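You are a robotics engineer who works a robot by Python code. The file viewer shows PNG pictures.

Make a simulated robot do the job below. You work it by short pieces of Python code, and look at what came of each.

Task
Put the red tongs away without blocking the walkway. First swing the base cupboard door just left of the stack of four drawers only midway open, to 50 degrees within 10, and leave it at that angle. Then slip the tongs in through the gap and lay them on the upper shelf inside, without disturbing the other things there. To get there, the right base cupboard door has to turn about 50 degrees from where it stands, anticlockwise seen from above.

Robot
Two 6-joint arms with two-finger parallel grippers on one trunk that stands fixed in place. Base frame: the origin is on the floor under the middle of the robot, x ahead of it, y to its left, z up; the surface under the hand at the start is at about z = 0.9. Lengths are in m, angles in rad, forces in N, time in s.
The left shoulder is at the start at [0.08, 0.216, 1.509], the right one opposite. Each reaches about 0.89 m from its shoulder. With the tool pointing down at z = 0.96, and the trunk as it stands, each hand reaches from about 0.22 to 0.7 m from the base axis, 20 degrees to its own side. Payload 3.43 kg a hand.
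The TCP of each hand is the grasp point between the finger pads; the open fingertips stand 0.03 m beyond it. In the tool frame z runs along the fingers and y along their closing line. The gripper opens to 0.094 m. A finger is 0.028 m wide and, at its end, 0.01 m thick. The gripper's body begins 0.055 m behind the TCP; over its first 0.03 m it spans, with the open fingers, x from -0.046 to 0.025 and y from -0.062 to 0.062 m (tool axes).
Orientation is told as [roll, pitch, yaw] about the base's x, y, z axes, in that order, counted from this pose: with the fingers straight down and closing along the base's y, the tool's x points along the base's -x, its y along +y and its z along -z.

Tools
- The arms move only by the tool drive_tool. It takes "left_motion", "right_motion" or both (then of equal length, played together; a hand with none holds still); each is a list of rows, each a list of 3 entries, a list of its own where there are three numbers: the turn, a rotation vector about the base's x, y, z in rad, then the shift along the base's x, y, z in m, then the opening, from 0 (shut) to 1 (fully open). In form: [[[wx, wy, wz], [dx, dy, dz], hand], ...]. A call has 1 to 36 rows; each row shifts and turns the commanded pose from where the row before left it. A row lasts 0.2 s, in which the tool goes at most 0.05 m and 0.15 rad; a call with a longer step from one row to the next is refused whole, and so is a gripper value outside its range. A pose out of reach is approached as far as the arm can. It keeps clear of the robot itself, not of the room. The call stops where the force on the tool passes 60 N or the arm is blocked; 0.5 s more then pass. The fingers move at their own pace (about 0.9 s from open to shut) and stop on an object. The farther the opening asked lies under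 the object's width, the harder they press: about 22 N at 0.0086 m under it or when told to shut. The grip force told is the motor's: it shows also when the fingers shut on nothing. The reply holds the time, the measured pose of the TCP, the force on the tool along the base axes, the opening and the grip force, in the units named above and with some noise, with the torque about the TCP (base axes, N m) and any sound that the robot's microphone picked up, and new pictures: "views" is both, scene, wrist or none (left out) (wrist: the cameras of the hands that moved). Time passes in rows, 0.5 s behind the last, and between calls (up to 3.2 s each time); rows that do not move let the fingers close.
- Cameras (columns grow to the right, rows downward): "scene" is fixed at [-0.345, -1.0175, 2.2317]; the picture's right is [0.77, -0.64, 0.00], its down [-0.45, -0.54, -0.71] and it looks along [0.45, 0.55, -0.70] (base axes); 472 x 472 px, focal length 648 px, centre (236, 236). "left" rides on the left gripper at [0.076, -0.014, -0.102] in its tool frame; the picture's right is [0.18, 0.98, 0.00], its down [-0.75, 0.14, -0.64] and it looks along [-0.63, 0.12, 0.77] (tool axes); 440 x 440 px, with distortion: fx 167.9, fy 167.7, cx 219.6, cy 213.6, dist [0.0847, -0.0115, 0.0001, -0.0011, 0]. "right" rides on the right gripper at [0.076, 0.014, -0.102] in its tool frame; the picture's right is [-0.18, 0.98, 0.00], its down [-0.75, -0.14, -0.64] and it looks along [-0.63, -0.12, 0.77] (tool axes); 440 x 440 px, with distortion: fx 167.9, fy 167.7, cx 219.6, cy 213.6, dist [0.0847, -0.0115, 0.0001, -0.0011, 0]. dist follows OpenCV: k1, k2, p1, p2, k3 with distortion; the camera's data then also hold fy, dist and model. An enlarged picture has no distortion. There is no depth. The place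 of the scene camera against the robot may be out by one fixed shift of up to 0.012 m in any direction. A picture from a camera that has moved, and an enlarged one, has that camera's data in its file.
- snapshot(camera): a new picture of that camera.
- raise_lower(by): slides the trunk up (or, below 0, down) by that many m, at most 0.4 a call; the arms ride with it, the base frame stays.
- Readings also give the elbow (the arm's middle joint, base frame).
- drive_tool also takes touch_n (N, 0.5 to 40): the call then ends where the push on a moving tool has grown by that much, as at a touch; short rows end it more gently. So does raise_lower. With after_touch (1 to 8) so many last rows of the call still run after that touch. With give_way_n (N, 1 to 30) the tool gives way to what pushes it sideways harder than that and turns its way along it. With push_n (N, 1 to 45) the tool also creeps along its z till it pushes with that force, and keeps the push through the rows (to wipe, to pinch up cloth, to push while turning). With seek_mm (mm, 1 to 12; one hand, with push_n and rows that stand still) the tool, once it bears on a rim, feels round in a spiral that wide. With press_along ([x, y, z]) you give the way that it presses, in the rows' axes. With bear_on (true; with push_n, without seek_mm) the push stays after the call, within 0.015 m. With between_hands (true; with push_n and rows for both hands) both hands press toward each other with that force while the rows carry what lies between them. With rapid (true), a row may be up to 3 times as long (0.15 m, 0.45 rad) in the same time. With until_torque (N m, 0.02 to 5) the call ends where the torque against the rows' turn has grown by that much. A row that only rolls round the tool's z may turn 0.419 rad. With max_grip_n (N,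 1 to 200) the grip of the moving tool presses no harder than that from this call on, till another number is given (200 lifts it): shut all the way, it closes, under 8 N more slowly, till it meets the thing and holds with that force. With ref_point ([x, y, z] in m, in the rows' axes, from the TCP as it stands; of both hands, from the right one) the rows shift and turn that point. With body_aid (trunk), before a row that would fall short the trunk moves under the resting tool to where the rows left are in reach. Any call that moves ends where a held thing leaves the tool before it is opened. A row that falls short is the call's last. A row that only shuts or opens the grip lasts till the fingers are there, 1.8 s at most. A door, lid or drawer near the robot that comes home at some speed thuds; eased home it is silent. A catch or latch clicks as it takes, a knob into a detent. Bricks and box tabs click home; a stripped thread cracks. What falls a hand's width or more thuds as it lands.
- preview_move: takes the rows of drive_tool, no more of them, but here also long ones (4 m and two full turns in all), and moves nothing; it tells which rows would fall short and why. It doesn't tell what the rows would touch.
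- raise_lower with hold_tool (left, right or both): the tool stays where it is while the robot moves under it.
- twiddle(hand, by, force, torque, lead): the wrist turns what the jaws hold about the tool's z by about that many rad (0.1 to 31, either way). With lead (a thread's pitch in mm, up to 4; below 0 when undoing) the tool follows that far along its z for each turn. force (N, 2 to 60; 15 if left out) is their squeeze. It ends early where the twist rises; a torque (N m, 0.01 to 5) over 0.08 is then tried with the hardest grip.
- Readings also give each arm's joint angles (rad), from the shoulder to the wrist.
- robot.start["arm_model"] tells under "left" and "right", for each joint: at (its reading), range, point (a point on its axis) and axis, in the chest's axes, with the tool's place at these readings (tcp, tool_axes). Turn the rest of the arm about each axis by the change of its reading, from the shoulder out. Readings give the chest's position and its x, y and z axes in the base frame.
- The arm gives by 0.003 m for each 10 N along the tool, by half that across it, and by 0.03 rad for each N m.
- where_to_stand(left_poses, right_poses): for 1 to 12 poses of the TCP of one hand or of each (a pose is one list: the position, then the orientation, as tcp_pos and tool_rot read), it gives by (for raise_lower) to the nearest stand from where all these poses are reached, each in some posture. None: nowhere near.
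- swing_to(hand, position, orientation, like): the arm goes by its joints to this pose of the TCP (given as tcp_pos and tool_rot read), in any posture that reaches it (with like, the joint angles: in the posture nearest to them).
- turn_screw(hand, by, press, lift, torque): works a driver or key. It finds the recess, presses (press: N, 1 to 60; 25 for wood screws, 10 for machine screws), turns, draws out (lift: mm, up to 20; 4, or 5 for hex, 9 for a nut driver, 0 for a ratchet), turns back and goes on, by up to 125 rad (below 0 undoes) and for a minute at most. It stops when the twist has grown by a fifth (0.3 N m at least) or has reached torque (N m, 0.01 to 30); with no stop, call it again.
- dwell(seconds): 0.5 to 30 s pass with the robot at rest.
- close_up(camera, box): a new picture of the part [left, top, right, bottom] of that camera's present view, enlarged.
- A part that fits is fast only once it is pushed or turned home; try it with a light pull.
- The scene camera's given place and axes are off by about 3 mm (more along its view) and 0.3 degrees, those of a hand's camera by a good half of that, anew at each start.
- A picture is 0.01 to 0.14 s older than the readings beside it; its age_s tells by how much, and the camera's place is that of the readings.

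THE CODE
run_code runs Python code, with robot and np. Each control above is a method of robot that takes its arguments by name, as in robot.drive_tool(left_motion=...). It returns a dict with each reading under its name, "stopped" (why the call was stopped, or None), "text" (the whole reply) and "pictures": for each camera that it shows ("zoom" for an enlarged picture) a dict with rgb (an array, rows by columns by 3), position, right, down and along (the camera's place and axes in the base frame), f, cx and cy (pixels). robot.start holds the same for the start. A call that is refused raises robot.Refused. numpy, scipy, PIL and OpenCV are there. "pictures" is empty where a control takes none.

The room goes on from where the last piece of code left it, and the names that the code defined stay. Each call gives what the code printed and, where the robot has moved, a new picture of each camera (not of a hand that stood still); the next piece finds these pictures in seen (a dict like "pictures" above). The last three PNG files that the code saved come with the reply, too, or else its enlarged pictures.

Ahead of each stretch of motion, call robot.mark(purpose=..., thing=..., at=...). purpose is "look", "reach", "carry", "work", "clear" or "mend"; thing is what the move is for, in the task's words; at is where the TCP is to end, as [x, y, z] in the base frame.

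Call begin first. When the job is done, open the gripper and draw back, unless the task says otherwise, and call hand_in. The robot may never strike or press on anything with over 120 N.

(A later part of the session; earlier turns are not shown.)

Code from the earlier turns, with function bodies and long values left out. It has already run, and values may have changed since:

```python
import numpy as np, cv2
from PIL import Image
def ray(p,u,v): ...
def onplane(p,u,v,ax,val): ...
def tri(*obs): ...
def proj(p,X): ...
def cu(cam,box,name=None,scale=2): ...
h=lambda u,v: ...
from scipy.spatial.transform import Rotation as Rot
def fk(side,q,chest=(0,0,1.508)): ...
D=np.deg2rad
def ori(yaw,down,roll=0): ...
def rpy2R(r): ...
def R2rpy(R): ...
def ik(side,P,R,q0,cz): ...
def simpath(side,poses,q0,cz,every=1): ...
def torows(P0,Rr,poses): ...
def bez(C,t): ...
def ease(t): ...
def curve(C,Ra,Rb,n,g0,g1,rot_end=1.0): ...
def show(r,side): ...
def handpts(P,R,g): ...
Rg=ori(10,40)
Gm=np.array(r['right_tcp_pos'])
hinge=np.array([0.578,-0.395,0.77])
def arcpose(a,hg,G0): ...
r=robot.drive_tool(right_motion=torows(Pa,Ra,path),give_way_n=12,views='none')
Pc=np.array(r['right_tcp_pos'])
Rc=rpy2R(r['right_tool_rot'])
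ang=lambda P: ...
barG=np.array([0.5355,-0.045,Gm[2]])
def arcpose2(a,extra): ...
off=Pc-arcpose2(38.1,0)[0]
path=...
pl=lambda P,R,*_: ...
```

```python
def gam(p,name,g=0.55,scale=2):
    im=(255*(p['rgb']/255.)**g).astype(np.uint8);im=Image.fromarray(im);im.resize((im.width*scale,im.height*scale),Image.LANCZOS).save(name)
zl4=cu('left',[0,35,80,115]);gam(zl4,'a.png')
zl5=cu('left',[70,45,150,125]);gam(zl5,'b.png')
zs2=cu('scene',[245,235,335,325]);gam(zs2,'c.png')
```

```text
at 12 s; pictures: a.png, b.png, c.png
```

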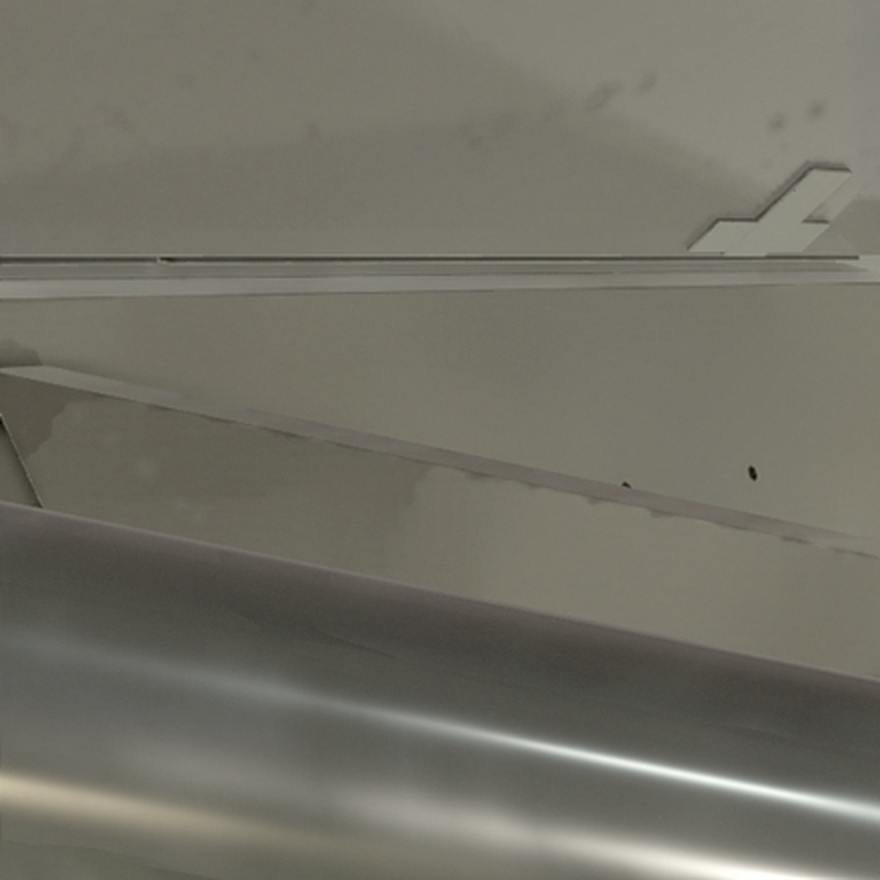

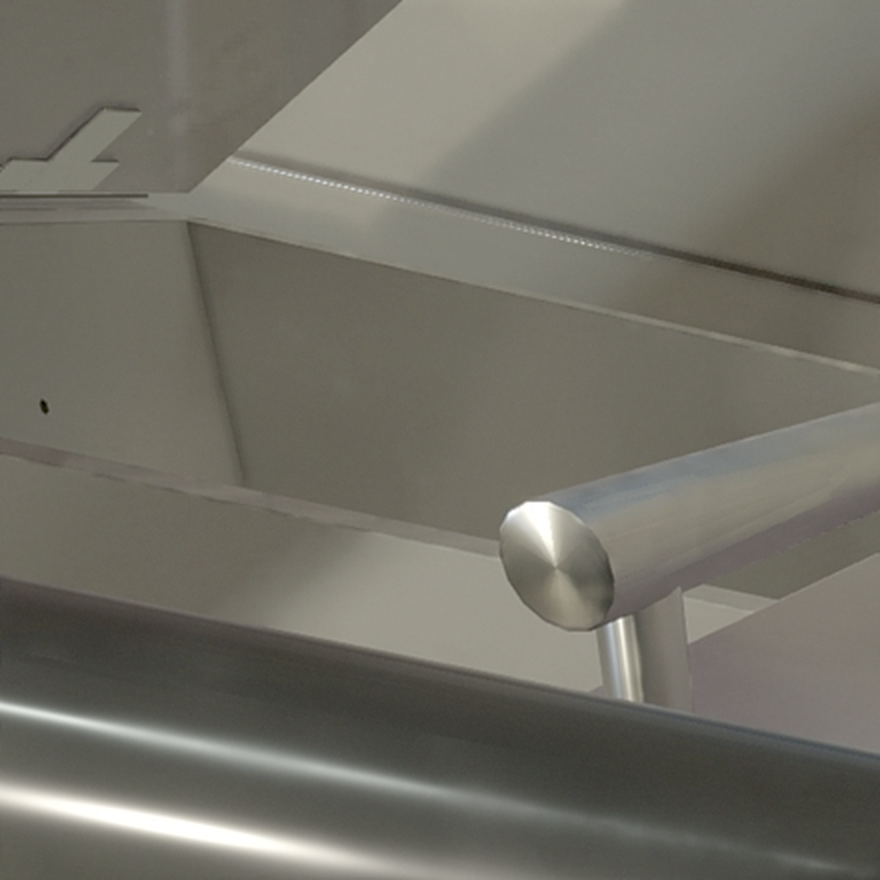

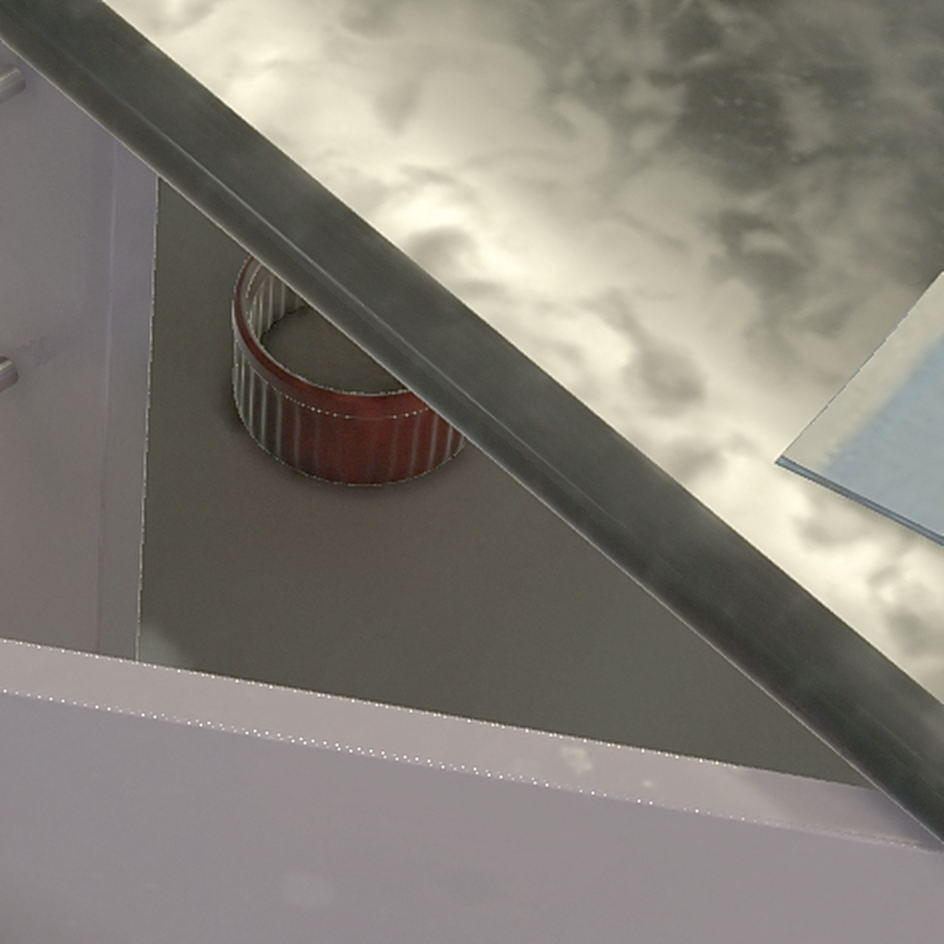

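```python
print('shelf corner',onplane(zl4,*h(0,372),1,-0.378),onplane(zl4,*h(42,366),1,-0.378),onplane(zl4,*h(2,418),1,-0.378),onplane(zl4,*h(42,505),1,-0.378))
print('bottom corner',onplane(zl5,*h(188,222),1,-0.378),onplane(zl5,*h(243,485),1,-0.378))
robot.mark(purpose='work',thing='right base cupboard door',at=arcpose2(50,8)[0].tolist())
r=robot.raise_lower(by=0.1,hold_tool='right');show(r,'right')
Pc=np.array(r['right_tcp_pos']);Rc=rpy2R(r['right_tool_rot'])
a0=ang(Pc);off=np.zeros(3);off=Pc-arcpose2(a0,0)[0];print(a0,off)
path=[arcpose2(a0+(50-a0)*ease(t),8*ease(t)) for t in np.linspace(0,1,9)[1:]]
rows=torows(Pc,Rc,path)
pv=robot.preview_move(right_motion=rows)['text'];print(pv)
if pv.startswith('every') and r['stopped'] is None:
    r=robot.drive_tool(right_motion=rows,give_way_n=12);show(r,'right');print(ang(np.array(r['right_tcp_pos'])))
    zd=cu('scene',[160,240,380,460]);gam(zd,'a.png',.7)
```

```text
shelf corner [ 0.6039 -0.378   0.4936] [ 0.6032 -0.378   0.4824] [ 0.6122 -0.378   0.4983] [ 0.6288 -0.378   0.4982]
bottom corner [ 0.5908 -0.378   0.1223] [ 0.6733 -0.378   0.1245]
stopped None t 13.9
  tcp_pos [0.3237, -0.1483, 0.77]
  tool_rot [-0.002, -0.873, 0.841]
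  wrist_force [-4.0, 3.2, -0.8]
  wrist_torque [0.03, 0.0, 0.14]
  gripper_width 0.0163
  grasp_force 22.3
  joint angles [0.347, -0.284, 0.0, 1.131, 1.183, -0.876, -2.012]
  elbow [0.0179, -0.1926, 1.1401]
  chest [-0.0007, 0.002, 1.4996]
38.035783661891564 [-0.0015  0.0015 -0.0011]
every row is in reach
stopped None t 15.9
  tcp_pos [0.2768, -0.2069, 0.7709]
  tool_rot [-0.001, -0.874, 1.181]
  wrist_force [-4.2, 1.7, -0.5]
  wrist_torque [0.0, -0.06, -0.05]
  gripper_width 0.0165
  grasp_force 22.3
  joint angles [0.78, -0.173, 0.0, 1.044, 0.808, -1.379, -2.335]
  elbow [0.0593, -0.1946, 1.137]
  chest [0.0002, -0.0001, 1.4985]
50.18183282865177
at 16 s; pictures: scene, right, left, a.png
```

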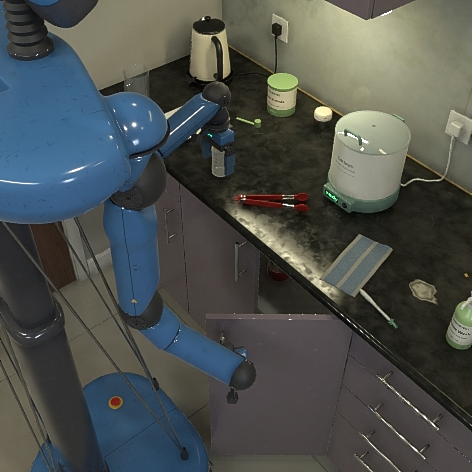

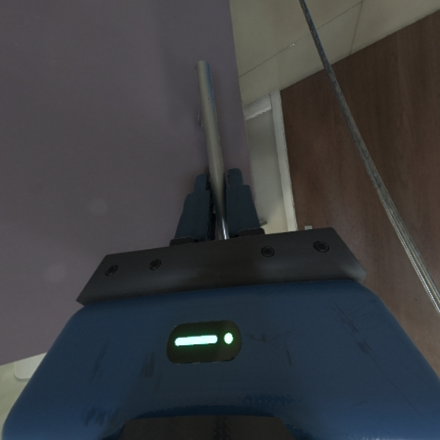

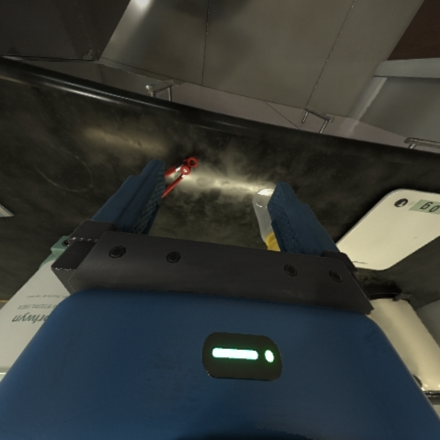

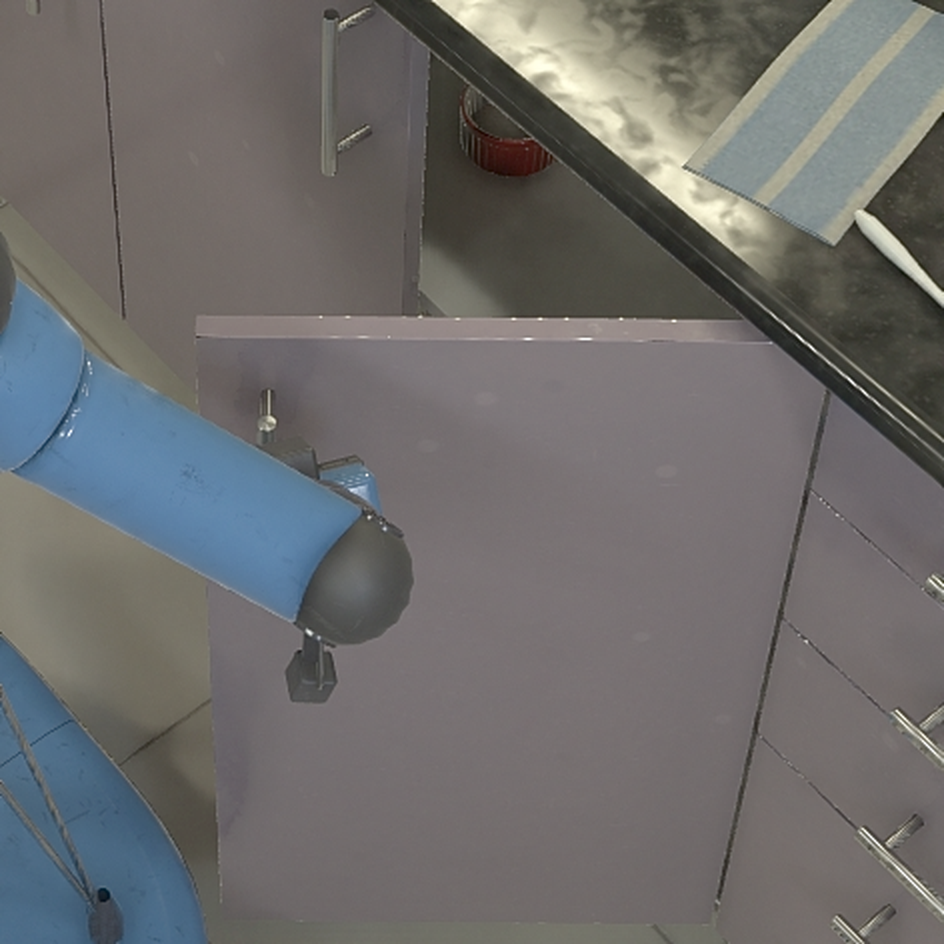

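```python
A=onplane(zd,*h(197,337),2,0.865);B=onplane(zd,*h(768,343),2,0.865);print(A,B,'door',np.rad2deg(np.arctan2(-(A-B)[0],(A-B)[1])))
Pc=np.array(r['right_tcp_pos']);Rc=rpy2R(r['right_tool_rot'])
zt_=Rc[:,2];hz=np.array([zt_[0],zt_[1],0]);hz/=np.linalg.norm(hz);up=np.array([0,0,1.])
P1=Pc-0.045*hz+0.02*up
park=np.array([0.32,-0.47,0.99])
path=[(Pc,Rc,0.34),(Pc-0.008*hz+0.003*up,Rc,0.36),(Pc-0.024*hz+0.01*up,Rc,0.42),(P1,Rc,0.5)]
path+=curve([P1,P1-0.06*hz+0.04*up,park-[0.04,-0.07,0.06],park],Rc,ori(60,45),11,0.5,0.6)
simpath('right',path,r['right_joint angles'],1.4985,every=2)
rows=torows(Pc,Rc,path)
pv=robot.preview_move(right_motion=rows)['text'];print(pv)
if pv.startswith('every'):
    robot.mark(purpose='clear',thing='handle of the right base cupboard door',at=park.tolist())
    r=robot.drive_tool(right_motion=rows);show(r,'right')
    zd=cu('scene',[160,240,380,460]);gam(zd,'a.png',.7)
    zt=cu('scene',[228,160,318,250],'b.png')
```

```text
[ 0.2742 -0.1399  0.865 ] [ 0.5437 -0.368   0.865 ] door 49.74778162137213
0 [ 0.277 -0.207  0.771] [ 0.78 -0.17  1.04  0.81 -1.38 -2.34] err 0.000 elb [ 0.06 -0.2   1.14] wr [ 0.22 -0.35  0.9 ]
2 [ 0.268 -0.229  0.781] [ 0.89 -0.17  1.09  0.74 -1.47 -2.37] err 0.000 elb [ 0.06 -0.2   1.14] wr [ 0.21 -0.37  0.91]
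4 [ 0.256 -0.258  0.798] [ 1.02 -0.17  1.16  0.67 -1.59 -2.39] err 0.000 elb [ 0.07 -0.19  1.14] wr [ 0.2  -0.4   0.93]
6 [ 0.253 -0.292  0.826] [ 1.1  -0.17  1.28  0.63 -1.7  -2.36] err 0.000 elb [ 0.07 -0.19  1.14] wr [ 0.19 -0.43  0.96]
8 [ 0.262 -0.34   0.87 ] [ 1.15 -0.12  1.4   0.63 -1.84 -2.28] err 0.000 elb [ 0.08 -0.21  1.13] wr [ 0.2  -0.48  1.01]
10 [ 0.282 -0.394  0.921] [ 1.17 -0.03  1.48  0.65 -1.96 -2.16] err 0.000 elb [ 0.09 -0.24  1.14] wr [ 0.21 -0.53  1.06]
12 [ 0.304 -0.441  0.964] [ 1.16  0.08  1.49  0.68 -2.01 -2.06] err 0.007 elb [ 0.11 -0.28  1.14] wr [ 0.23 -0.57  1.1 ]
13 [ 0.313 -0.458  0.979] [ 1.15  0.12  1.48  0.7  -2.01 -2.02] err 0.012 elb [ 0.11 -0.29  1.14] wr [ 0.24 -0.58  1.12]
14 [ 0.32 -0.47  0.99] [ 1.15  0.16  1.47  0.7  -2.01 -2.  ] err 0.015 elb [ 0.12 -0.3   1.15] wr [ 0.25 -0.59  1.13]
right hand would fall short: row 13, 14, 15 (row 13: joint 5 at its end (1 is at the shoulder); short by 0.021 m and 0.0 rad; no clear posture reaches the last pose from here; it does with the tool turned by [-0.087, -0.157, -0.192] rad about the base axes; with body_aid the robot looks for a place from which the rows are in reach)
at 16 s; pictures: scene
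```

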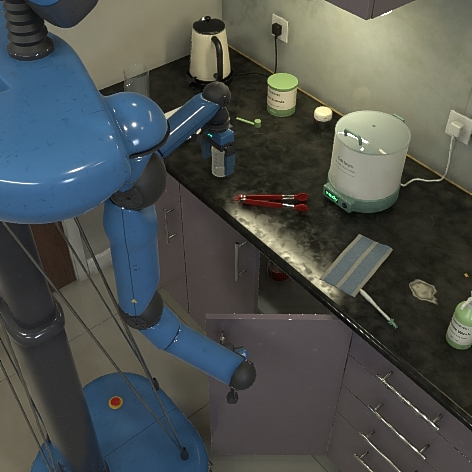

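```python
park=np.array([0.33,-0.53,0.97])
path=path[:4]+curve([P1,P1-0.07*hz+0.04*up,park-[0.04,-0.08,0.05],park],Rc,ori(32,45),12,0.5,0.6)
simpath('right',path,r['right_joint angles'],1.4985,every=2)
rows=torows(Pc,Rc,path)
pv=robot.preview_move(right_motion=rows)['text'];print(pv)
if pv.startswith('every'):
    robot.mark(purpose='clear',thing='handle of the right base cupboard door',at=park.tolist())
    r=robot.drive_tool(right_motion=rows);show(r,'right')
    zd=cu('scene',[160,240,380,460]);gam(zd,'a.png',.7)
    zt=cu('scene',[228,160,318,250],'b.png')
```

```text
0 [ 0.277 -0.207  0.771] [ 0.78 -0.17  1.04  0.81 -1.38 -2.34] err 0.000 elb [ 0.06 -0.2   1.14] wr [ 0.22 -0.35  0.9 ]
2 [ 0.268 -0.229  0.781] [ 0.89 -0.17  1.09  0.74 -1.47 -2.37] err 0.000 elb [ 0.06 -0.2   1.14] wr [ 0.21 -0.37  0.91]
4 [ 0.256 -0.259  0.797] [ 1.03 -0.18  1.16  0.68 -1.58 -2.38] err 0.000 elb [ 0.07 -0.19  1.14] wr [ 0.19 -0.4   0.93]
6 [ 0.253 -0.296  0.821] [ 1.15 -0.18  1.27  0.66 -1.66 -2.34] err 0.000 elb [ 0.07 -0.19  1.14] wr [ 0.18 -0.43  0.95]
8 [ 0.261 -0.351  0.856] [ 1.23 -0.13  1.36  0.67 -1.74 -2.22] err 0.000 elb [ 0.08 -0.2   1.13] wr [ 0.17 -0.47  0.99]
10 [ 0.281 -0.416  0.898] [ 1.26 -0.05  1.42  0.71 -1.79 -2.06] err 0.000 elb [ 0.09 -0.23  1.13] wr [ 0.18 -0.52  1.04]
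12 [ 0.304 -0.475  0.935] [ 1.27  0.05  1.44  0.75 -1.79 -1.89] err 0.000 elb [ 0.1  -0.27  1.14] wr [ 0.19 -0.57  1.08]
14 [ 0.324 -0.517  0.962] [ 1.26  0.13  1.43  0.77 -1.77 -1.77] err 0.000 elb [ 0.11 -0.3   1.14] wr [ 0.2  -0.6   1.11]
15 [ 0.33 -0.53  0.97] [ 1.26  0.16  1.43  0.77 -1.75 -1.73] err 0.000 elb [ 0.11 -0.3   1.15] wr [ 0.21 -0.61  1.11]
every row is in reach
stopped None t 20.6
  tcp_pos [0.3333, -0.5316, 0.9675]
  tool_rot [0.006, -0.784, 0.561]
  wrist_force [-0.4, 0.3, -0.2]
  wrist_torque [0.01, 0.03, -0.02]
  gripper_width 0.0576
  grasp_force 0.0
  joint angles [1.25, 0.171, 0.0, 1.408, 0.768, -1.754, -1.737]
  elbow [0.1095, -0.3125, 1.1468]
  chest [0.0007, -0.0003, 1.4985]
at 21 s; pictures: scene, right, a.png, b.png
```

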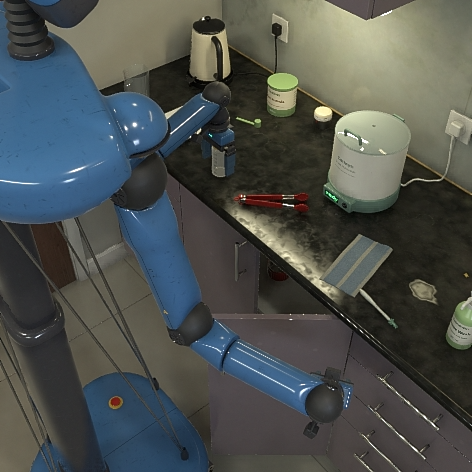

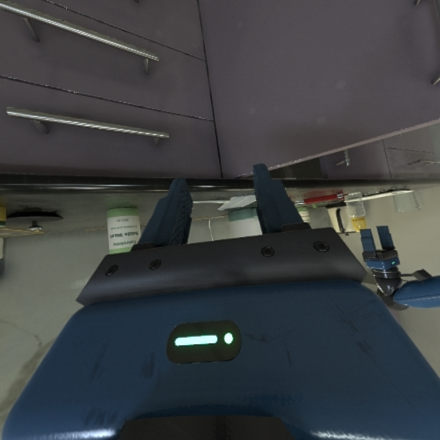

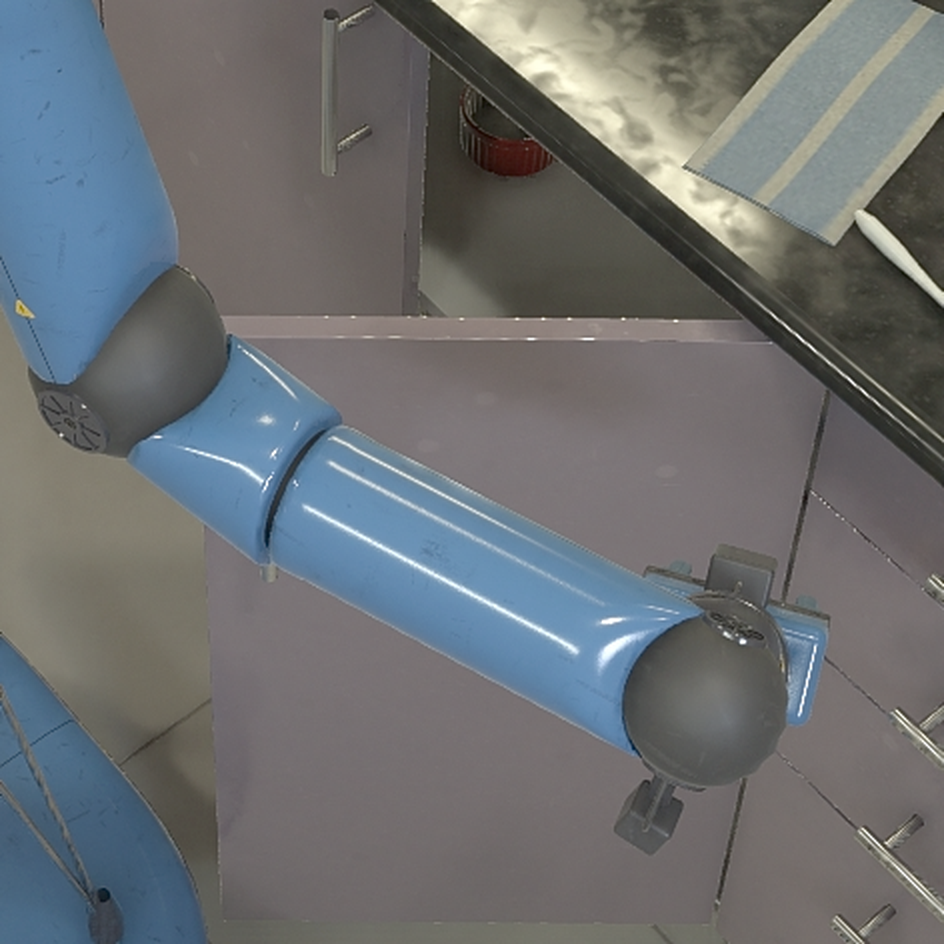

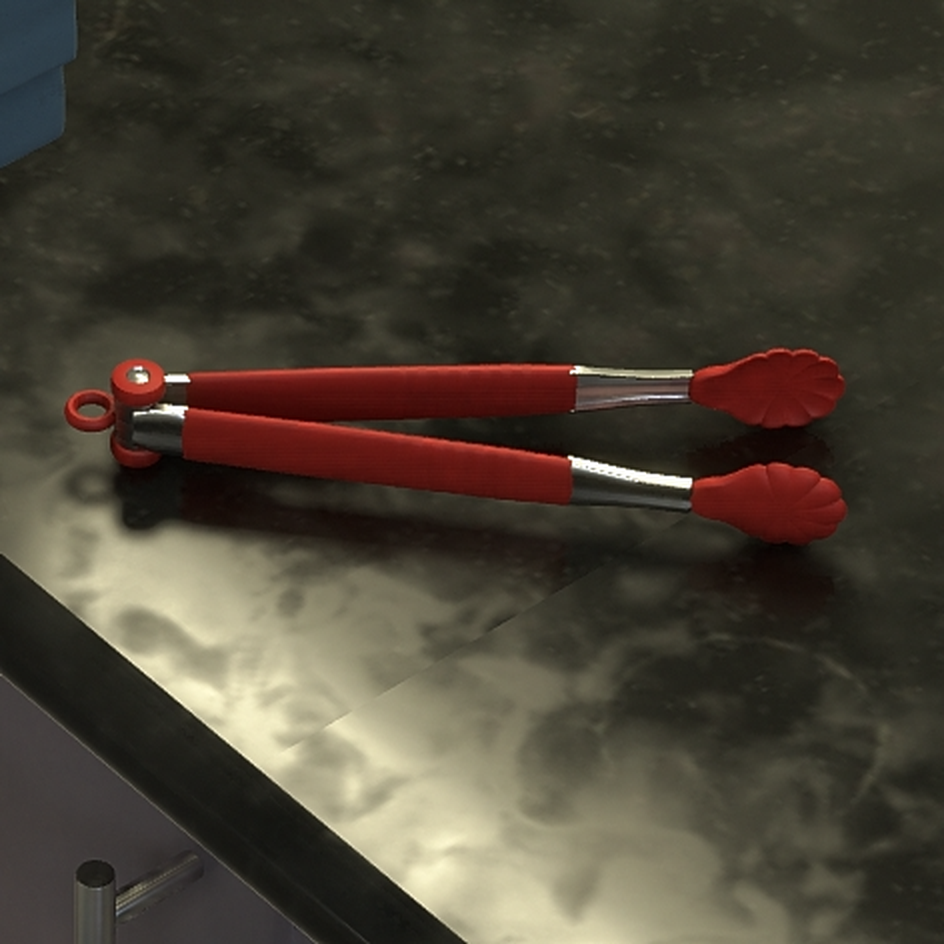

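```python
zc=0.917
pv_=onplane(zt,*h(138,375),2,0.931)
for nm,a,b in (('tips',(845,385),(847,508)),('neck',(692,386),(692,494)),('sleeve',(575,388),(570,480))):
    A=onplane(zt,*h(*a),2,zc);B=onplane(zt,*h(*b),2,zc);m=(A+B)/2-pv_
    print(nm,A,B,'w',np.linalg.norm(A-B),'len',np.linalg.norm(m[:2]),'yaw',np.rad2deg(np.arctan2(m[1],m[0])))
print(pv_,'ramekin front',onplane(zd,*h(508,175),2,0.497),'shelf edge',onplane(zd,*h(425,295),2,0.497))
zr3=cu('right',[295,170,365,240]);gam(zr3,'a.png',.7)
piv=np.array([0.6137,0.1225,0]);yawT=-43.5;dT=np.array([np.cos(D(yawT)),np.sin(D(yawT)),0])
RT=ori(yawT,50)
GT=piv+0.062*dT+[0,0,0.935]
preT=GT-0.02*dT+[0,0,0.055]
PL=np.array(r['left_tcp_pos']);RL=rpy2R(r['left_tool_rot'])
pathL=curve([PL,PL+[0.03,-0.035,-0.01],preT+[-0.015,0.015,0.03],preT],RL,RT,11,1,0.72)
RC=ori(-35,50)
out=np.array([0.385,0.06,1.06])
pathC=curve([GT,GT+[0,0,0.10],out+[0.12,0,0],out],RT,RC,14,0,0)
qs=simpath('left',pathL+[(GT,RT)]+pathC,r['left_joint angles'],1.4985,every=3)
print(robot.preview_move(left_motion=torows(PL,RL,pathL+[((GT+preT)/2,RT,.7),(GT,RT,.7)]+pathC))['text'])
inp=[(out-[0,0,.4]+(np.array([0.69,-0.18,0.66])-(out-[0,0,.4]))*t,RC) for t in np.linspace(0,1,6)]
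simpath('left',inp,qs[-1],1.0985)
print(robot.where_to_stand(left_poses=[pl(*p) for p in inp])['text'])
print(robot.where_to_stand(left_poses=[pl(np.array([0.69,-0.18,0.532]),RC),pl(np.array([0.6,-0.11,0.6]),RC),pl(np.array([0.45,0.0,0.62]),RC)])['text'])
```

```text
tips [ 0.7822 -0.0002  0.917 ] [ 0.7453 -0.0391  0.917 ] w 0.05369253368760613 len 0.20598730371278048 yaw -43.72232851404312
neck [0.7473 0.028  0.917 ] [ 0.715  -0.0064  0.917 ] w 0.04722360342216044 len 0.16139833637373133 yaw -43.904967360366996
sleeve [0.7202 0.0492 0.917 ] [0.6919 0.0204 0.917 ] w 0.0403741221974476 len 0.12673023299461722 yaw -43.950471242041864
[0.6149 0.1227 0.931 ] ramekin front [0.7433 0.0666 0.497 ] shelf edge [0.6069 0.0143 0.497 ]
0 [0.569 0.163 1.074] [-0.1   0.41  1.58  0.01 -1.96  0.06] err 0.000 elb [0.26 0.2  1.18] wr [0.56 0.17 1.28]
3 [0.594 0.137 1.056] [-0.12  0.37  1.57  0.09 -1.72 -0.1 ] err 0.000 elb [0.24 0.2  1.17] wr [0.55 0.16 1.26]
6 [0.623 0.112 1.023] [-0.1   0.33  1.47  0.23 -1.39 -0.38] err 0.000 elb [0.23 0.2  1.17] wr [0.55 0.17 1.21]
9 [0.641 0.096 0.995] [-0.07  0.32  1.33  0.43 -1.14 -0.71] err 0.000 elb [0.23 0.2  1.17] wr [0.55 0.18 1.16]
12 [0.658 0.08  0.947] [-0.1   0.39  1.06  0.51 -0.93 -0.86] err 0.000 elb [0.25 0.2  1.18] wr [0.56 0.17 1.1 ]
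15 [0.634 0.077 0.995] [-0.11  0.29  1.37  0.43 -1.09 -0.7 ] err 0.000 elb [0.22 0.2  1.16] wr [0.54 0.16 1.15]
18 [0.567 0.07  1.035] [-0.16  0.1   1.74  0.35 -1.24 -0.54] err 0.000 elb [0.15 0.2  1.14] wr [0.46 0.15 1.19]
21 [0.475 0.063 1.055] [-0.25 -0.13  2.06  0.26 -1.28 -0.39] err 0.000 elb [0.07 0.22 1.13] wr [0.37 0.14 1.21]
24 [0.401 0.06  1.06 ] [-0.36 -0.33  2.25  0.18 -1.24 -0.26] err 0.000 elb [0.   0.24 1.14] wr [0.29 0.14 1.22]
25 [0.385 0.06  1.06 ] [-0.39 -0.38  2.28  0.15 -1.22 -0.23] err 0.000 elb [-0.01  0.25  1.15] wr [0.28 0.14 1.22]
every row is in reach
0 [0.385 0.06  0.66 ] [-0.39 -0.38  2.28  0.15 -1.22 -0.23] err 0.000 elb [-0.01  0.25  0.75] wr [0.28 0.14 0.82]
1 [0.446 0.012 0.66 ] [-0.46 -0.16  2.1   0.1  -1.26 -0.15] err 0.000 elb [0.06 0.22 0.73] wr [0.34 0.09 0.82]
2 [ 0.507 -0.036  0.66 ] [-0.5   0.05  1.89  0.07 -1.24 -0.11] err 0.000 elb [0.13 0.19 0.74] wr [0.4  0.04 0.82]
3 [ 0.568 -0.084  0.66 ] [-0.53  0.26  1.62  0.05 -1.18 -0.08] err 0.000 elb [0.19 0.15 0.76] wr [ 0.46 -0.01  0.82]
4 [ 0.629 -0.132  0.66 ] [-0.55  0.48  1.28  0.04 -1.06 -0.07] err 0.000 elb [0.25 0.11 0.79] wr [ 0.52 -0.06  0.82]
5 [ 0.69 -0.18  0.66] [-0.57  0.77  0.76  0.04 -0.84 -0.06] err 0.000 elb [0.32 0.07 0.87] wr [ 0.58 -0.1   0.82]
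by: -0.5
by: -0.6
at 21 s; pictures: scene, a.png
```

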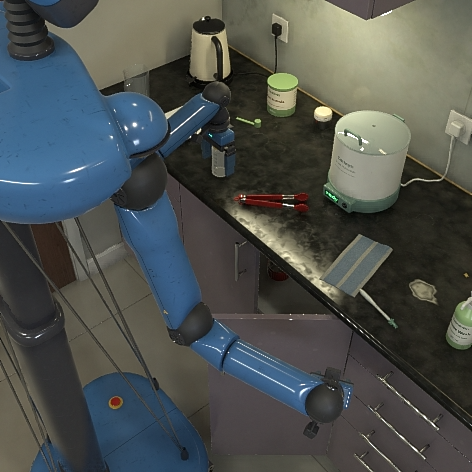

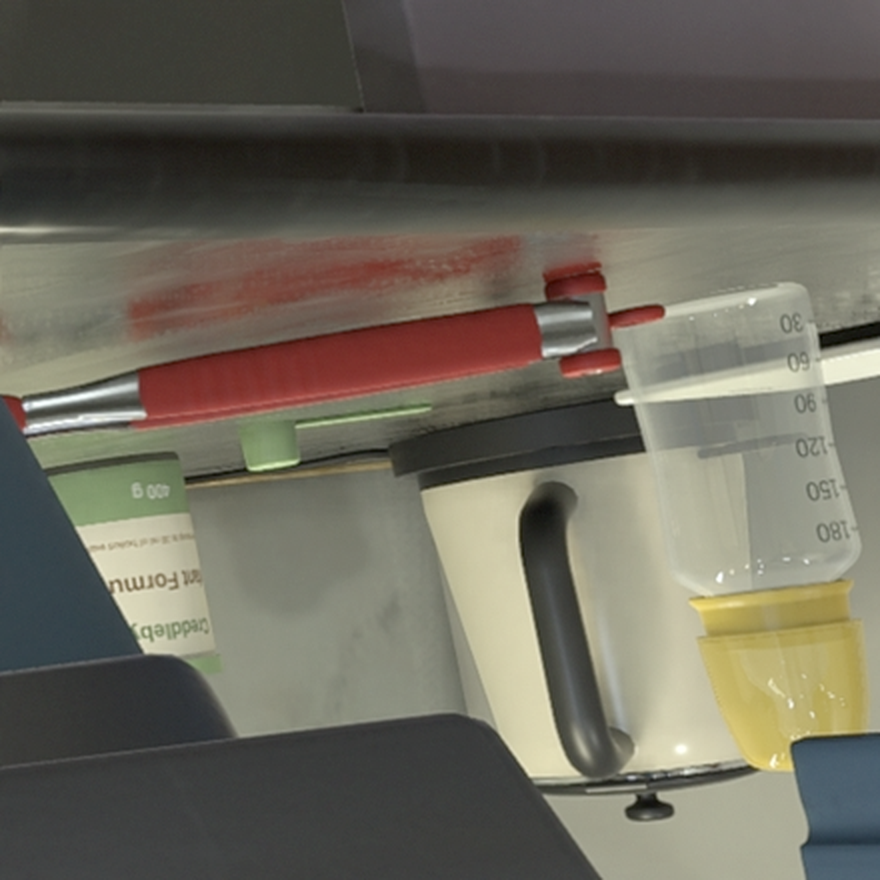

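```python
print('cap top',onplane(zr3,*h(592,373),1,0.1225),'cap bottom',onplane(zr3,*h(574,275),1,0.1225),'counter underside',onplane(zr3,*h(500,115),0,0.548))
yawT=-43.9;dT=np.array([np.cos(D(yawT)),np.sin(D(yawT)),0]);RT=ori(yawT,50)
GT=piv+0.064*dT+[0,0,0.935];preT=GT-0.012*dT+[0,0,0.05]
pathL=curve([PL,PL+[0.03,-0.035,-0.01],preT+[-0.015,0.015,0.03],preT],RL,RT,11,1,0.68)
robot.mark(purpose='reach',thing='red tongs',at=GT.tolist())
r=robot.drive_tool(left_motion=torows(PL,RL,pathL),views='wrist');show(r,'left');print(preT)
p=robot.snapshot(camera='left')['pictures']['left']
def overlay(p,pts,name,g=1):
    im=cv2.resize((255*(p['rgb']/255.)**g).astype(np.uint8),None,fx=2,fy=2,interpolation=cv2.INTER_CUBIC)
    for u,v in proj(p,np.array(pts,float)): cv2.circle(im,(int(u*2+.5),int(v*2+.5)),3,(0,255,0),-1)
    Image.fromarray(im).save(name)
overlay(p,[piv+[0,0,.931],[0.7822,-0.0002,.917],[0.7453,-0.0391,.917],[0.6034,0.1318,0.917]],'a.png')
```

```text
cap top [0.613  0.1225 0.9295] cap bottom [0.6122 0.1225 0.8985] counter underside [ 0.548  -0.0111  0.8697]
stopped None t 23.2
  tcp_pos [0.6493, 0.0883, 0.9861]
  tool_rot [0.002, -0.698, -0.763]
  wrist_force [1.0, 0.0, -0.6]
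  wrist_torque [-0.01, 0.02, 0.0]
  gripper_width 0.0653
  grasp_force 0.1
  joint angles [-0.079, 0.347, 0.0, 1.253, 0.478, -1.075, -0.799]
  elbow [0.2375, 0.2037, 1.1699]
  chest [0.0007, -0.0002, 1.4985]
[0.6512 0.0864 0.985 ]
at 23 s; pictures: scene, left, a.png
```

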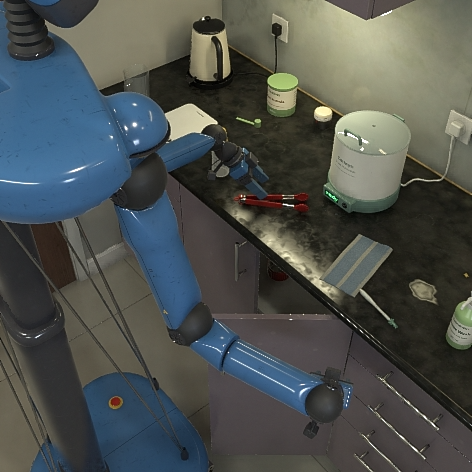

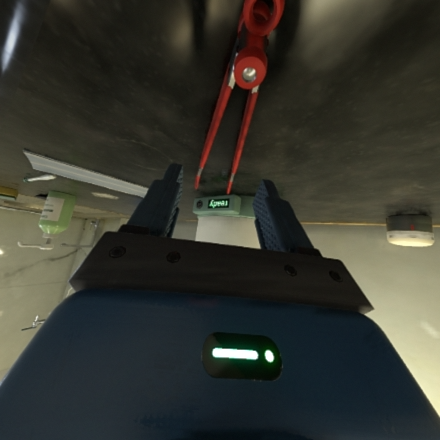

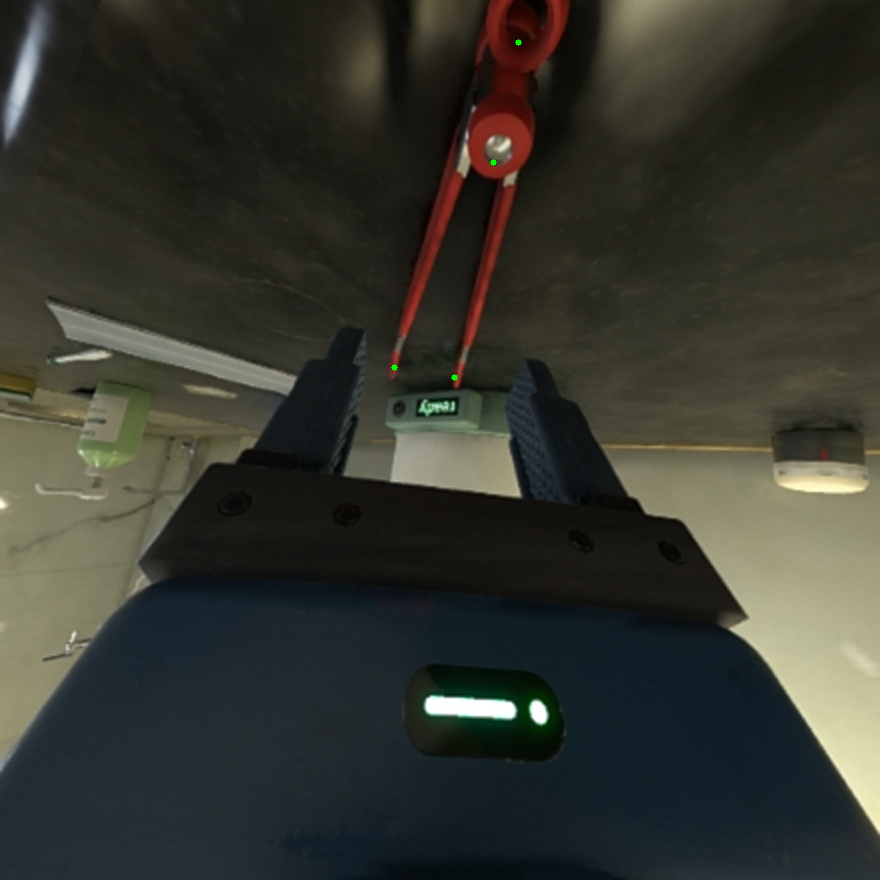

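```python
print(onplane(p,*h(499,148),2,0.930))
path=[(preT+(GT-preT)*t,RT,g) for t,g in ((.25,.68),(.55,.66),(.8,.63),(.95,.6),(1,.58),(1,0))]+[(GT,RT,0)]
r=robot.drive_tool(left_motion=torows(preT,RT,path),views='wrist');show(r,'left');print(GT)
zt2=cu('scene',[220,140,320,240],'a.png')
zr3=cu('right',[295,170,365,240]);gam(zr3,'b.png',.7)
```

```text
[0.6117 0.1248 0.93  ]
stopped None t 25.6
  tcp_pos [0.6582, 0.0766, 0.9355]
  tool_rot [0.004, -0.698, -0.763]
  wrist_force [1.8, -0.7, 2.5]
  wrist_torque [0.04, 0.02, 0.01]
  gripper_width 0.0133
  grasp_force 22.5
  joint angles [-0.096, 0.408, 0.0, 1.0, 0.531, -0.897, -0.892]
  elbow [0.2553, 0.1988, 1.1825]
  chest [0.0006, -0.0004, 1.4985]
[0.6598 0.0781 0.935 ]
at 26 s; pictures: scene, left, a.png, b.png
```

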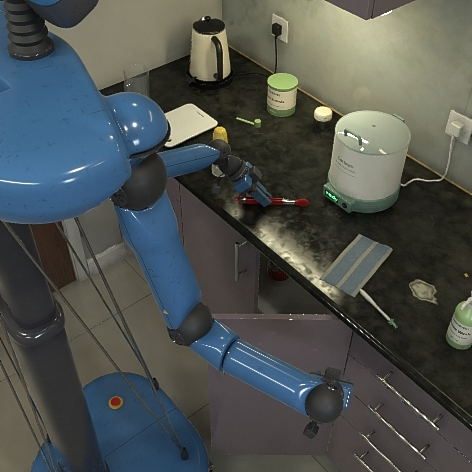

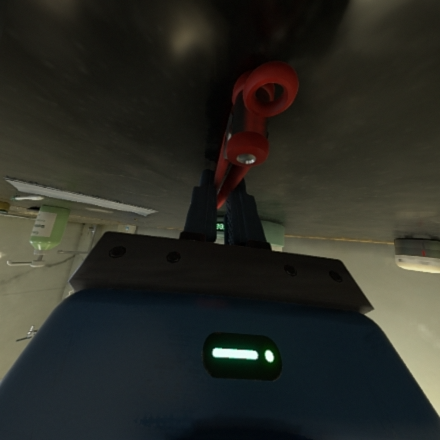

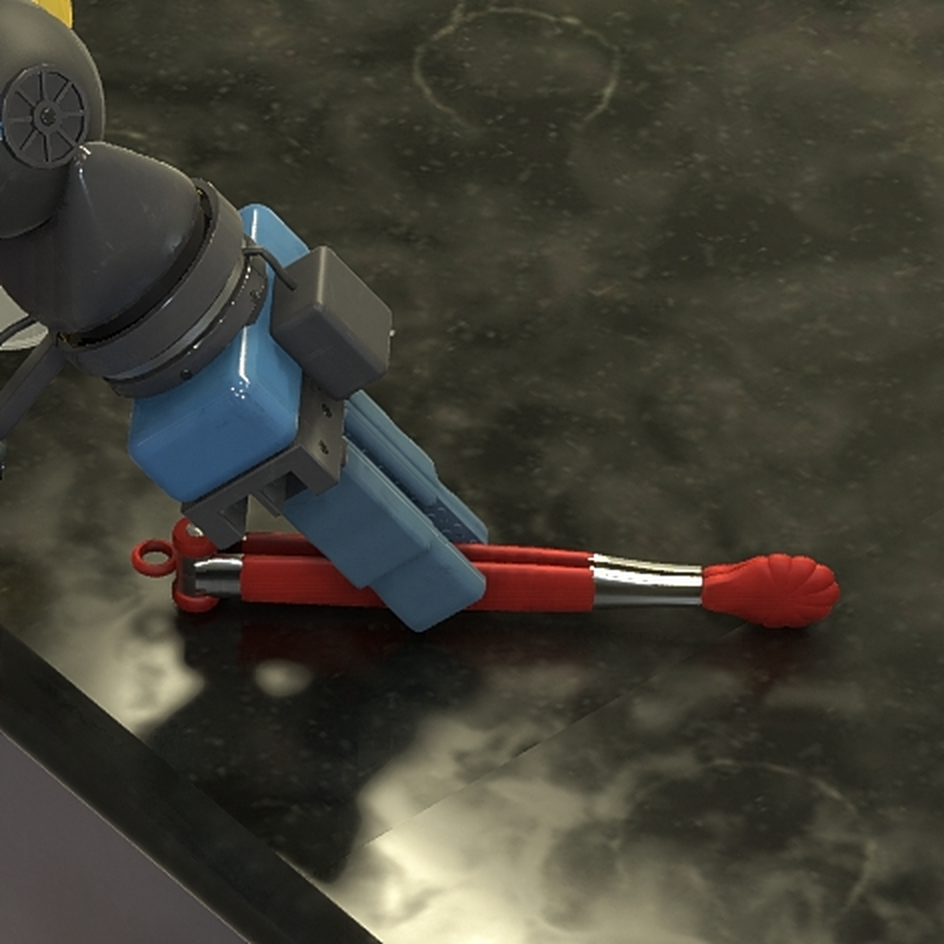

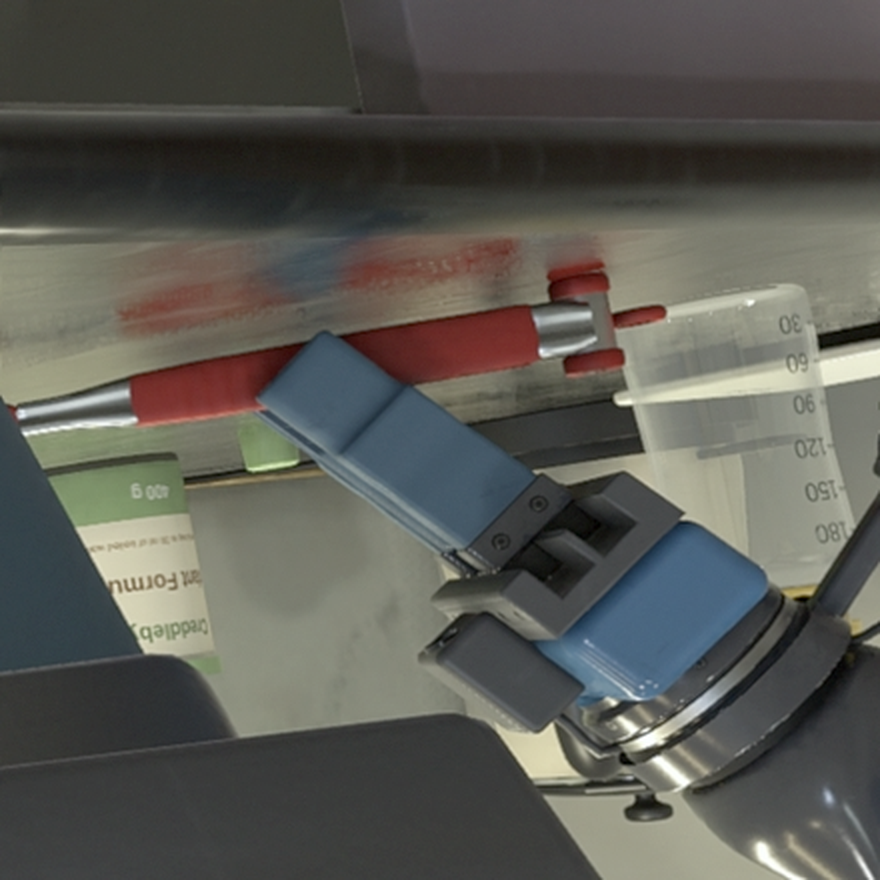

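```python
Pc=np.array(r['left_tcp_pos'])
out=np.array([0.405,0.0,1.0])
place=np.array([0.695,-0.20,0.533])
low=[(np.array([0.405,0,0.60]),RT),(np.array([0.5,-0.07,0.59]),RT),(np.array([0.6,-0.14,0.58]),RT),(place,RT)]
print(robot.where_to_stand(left_poses=[pl(*p_) for p_ in low])['text'])
PR=np.array(r['right_tcp_pos']);RR=rpy2R(r['right_tool_rot'])
print(robot.where_to_stand(left_poses=[pl(*p_) for p_ in low],right_poses=[pl(PR-[0,0,0.56],RR)]*4)['text'])
pathC=curve([Pc,Pc+[0,0,0.10],out+[0.14,0.04,0.01],out],RT,RT,14,0,0)
qs=simpath('left',pathC,r['left_joint angles'],1.4985,every=2)
simpath('left',low,qs[-1],0.945)
rows=torows(Pc,RT,pathC)
pv=robot.preview_move(left_motion=rows)['text'];print(pv)
if pv.startswith('every'):
    robot.mark(purpose='carry',thing='red tongs',at=place.tolist())
    r=robot.drive_tool(left_motion=rows);show(r,'left')
    zr3=cu('right',[330,140,440,250]);gam(zr3,'b.png',.7)
```

```text
by: -0.6
by: -0.6
0 [0.658 0.076 0.948] [-0.1   0.4   1.06  0.52 -0.94 -0.87] err 0.000 elb [0.25 0.2  1.18] wr [0.56 0.17 1.1 ]
2 [0.649 0.074 0.976] [-0.11  0.35  1.21  0.48 -1.03 -0.79] err 0.000 elb [0.24 0.2  1.17] wr [0.55 0.17 1.13]
4 [0.625 0.066 0.998] [-0.13  0.28  1.39  0.44 -1.12 -0.72] err 0.000 elb [0.21 0.2  1.16] wr [0.53 0.16 1.16]
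6 [0.584 0.053 1.009] [-0.17  0.17  1.58  0.4  -1.17 -0.64] err 0.000 elb [0.17 0.2  1.15] wr [0.49 0.14 1.17]
8 [0.53  0.037 1.01 ] [-0.24  0.03  1.75  0.36 -1.17 -0.56] err 0.000 elb [0.13 0.2  1.14] wr [0.43 0.13 1.17]
10 [0.472 0.02  1.006] [-0.34 -0.11  1.89  0.3  -1.14 -0.46] err 0.000 elb [0.08 0.22 1.13] wr [0.38 0.11 1.16]
12 [0.423 0.005 1.001] [-0.45 -0.22  1.98  0.23 -1.09 -0.35] err 0.000 elb [0.04 0.23 1.14] wr [0.33 0.1  1.16]
13 [0.405 0.    1.   ] [-0.5  -0.26  2.    0.2  -1.07 -0.31] err 0.000 elb [0.03 0.24 1.14] wr [0.31 0.09 1.16]
0 [0.405 0.    0.6  ] [-0.49 -0.12  2.39  0.17 -1.59 -0.21] err 0.000 elb [0.08 0.22 0.58] wr [0.31 0.09 0.76]
1 [ 0.5  -0.07  0.59] [-0.54  0.17  2.01  0.15 -1.5  -0.19] err 0.000 elb [0.16 0.17 0.59] wr [0.41 0.02 0.75]
2 [ 0.6  -0.14  0.58] [-0.56  0.47  1.53  0.14 -1.31 -0.2 ] err 0.000 elb [0.25 0.11 0.64] wr [ 0.51 -0.05  0.74]
3 [ 0.695 -0.2    0.533] [-0.56  0.85  0.7   0.18 -0.87 -0.27] err 0.000 elb [0.33 0.06 0.73] wr [ 0.6  -0.11  0.69]
every row is in reach
stopped None t 28.9
  tcp_pos [0.4084, 0.0, 1.0004]
  tool_rot [0.0, -0.697, -0.761]
  wrist_force [-0.3, -0.2, -1.7]
  wrist_torque [0.02, 0.05, -0.02]
  gripper_width 0.0133
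  grasp_force 21.9
  joint angles [-0.49, -0.253, 0.0, 2.0, 0.195, -1.077, -0.304]
  elbow [0.0308, 0.2434, 1.137]
  chest [0.0003, -0.0003, 1.4985]
at 29 s; pictures: scene, left, b.png
```

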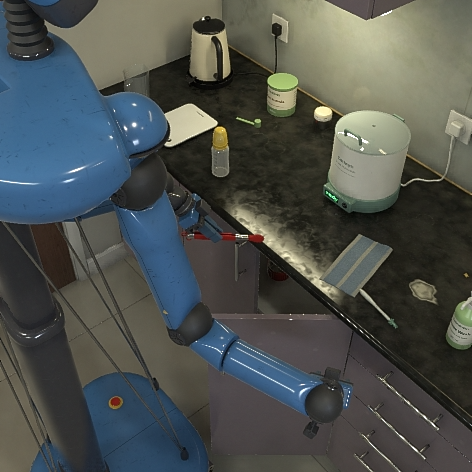

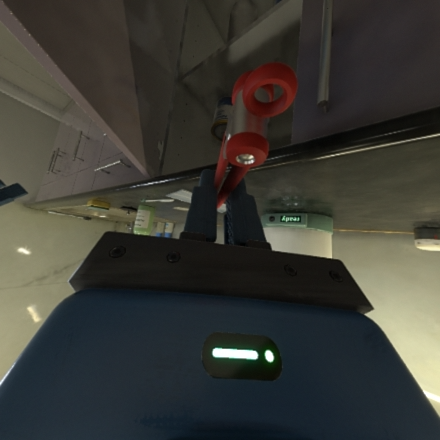

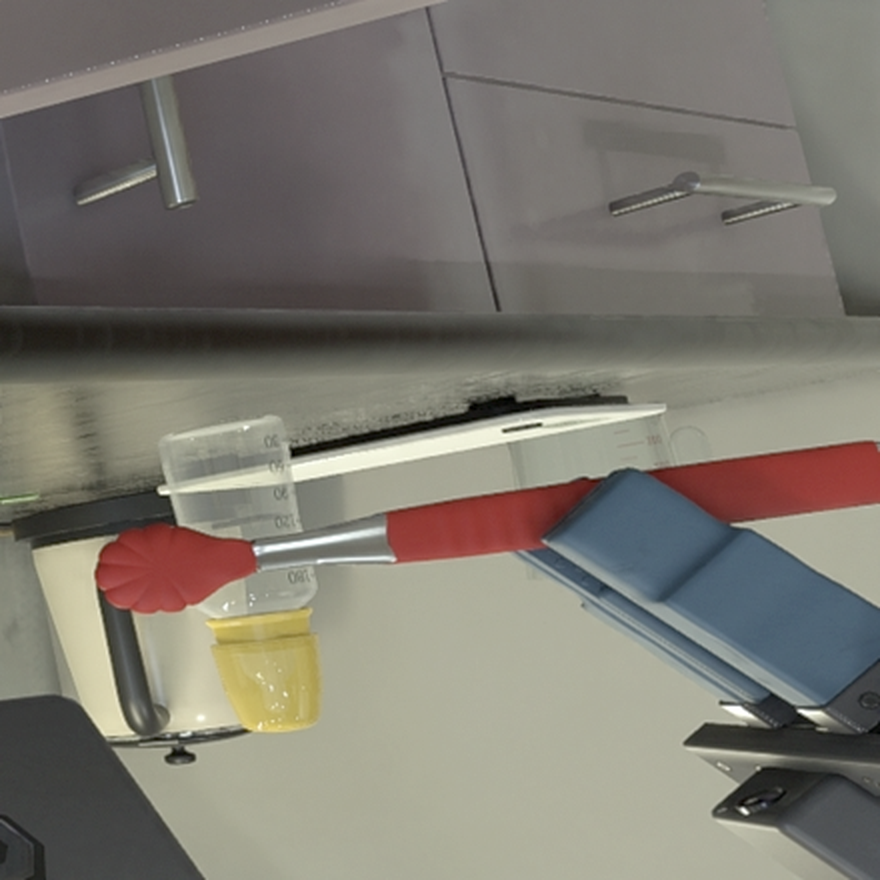

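```python
V1=cu('left',[130,0,310,180]);gam(V1,'a.png',.5)
print('tip',tri((zr3,*h(97,573)),(seen['scene'],264,239)))
print('floor near right hand');zf=cu('right',[60,0,380,200]);gam(zf,'b.png',.7)
```

```text
tip (array([ 0.514 , -0.0953,  0.9765]), [0.0004, 0.0004])
floor near right hand
at 29 s; pictures: a.png, b.png
```

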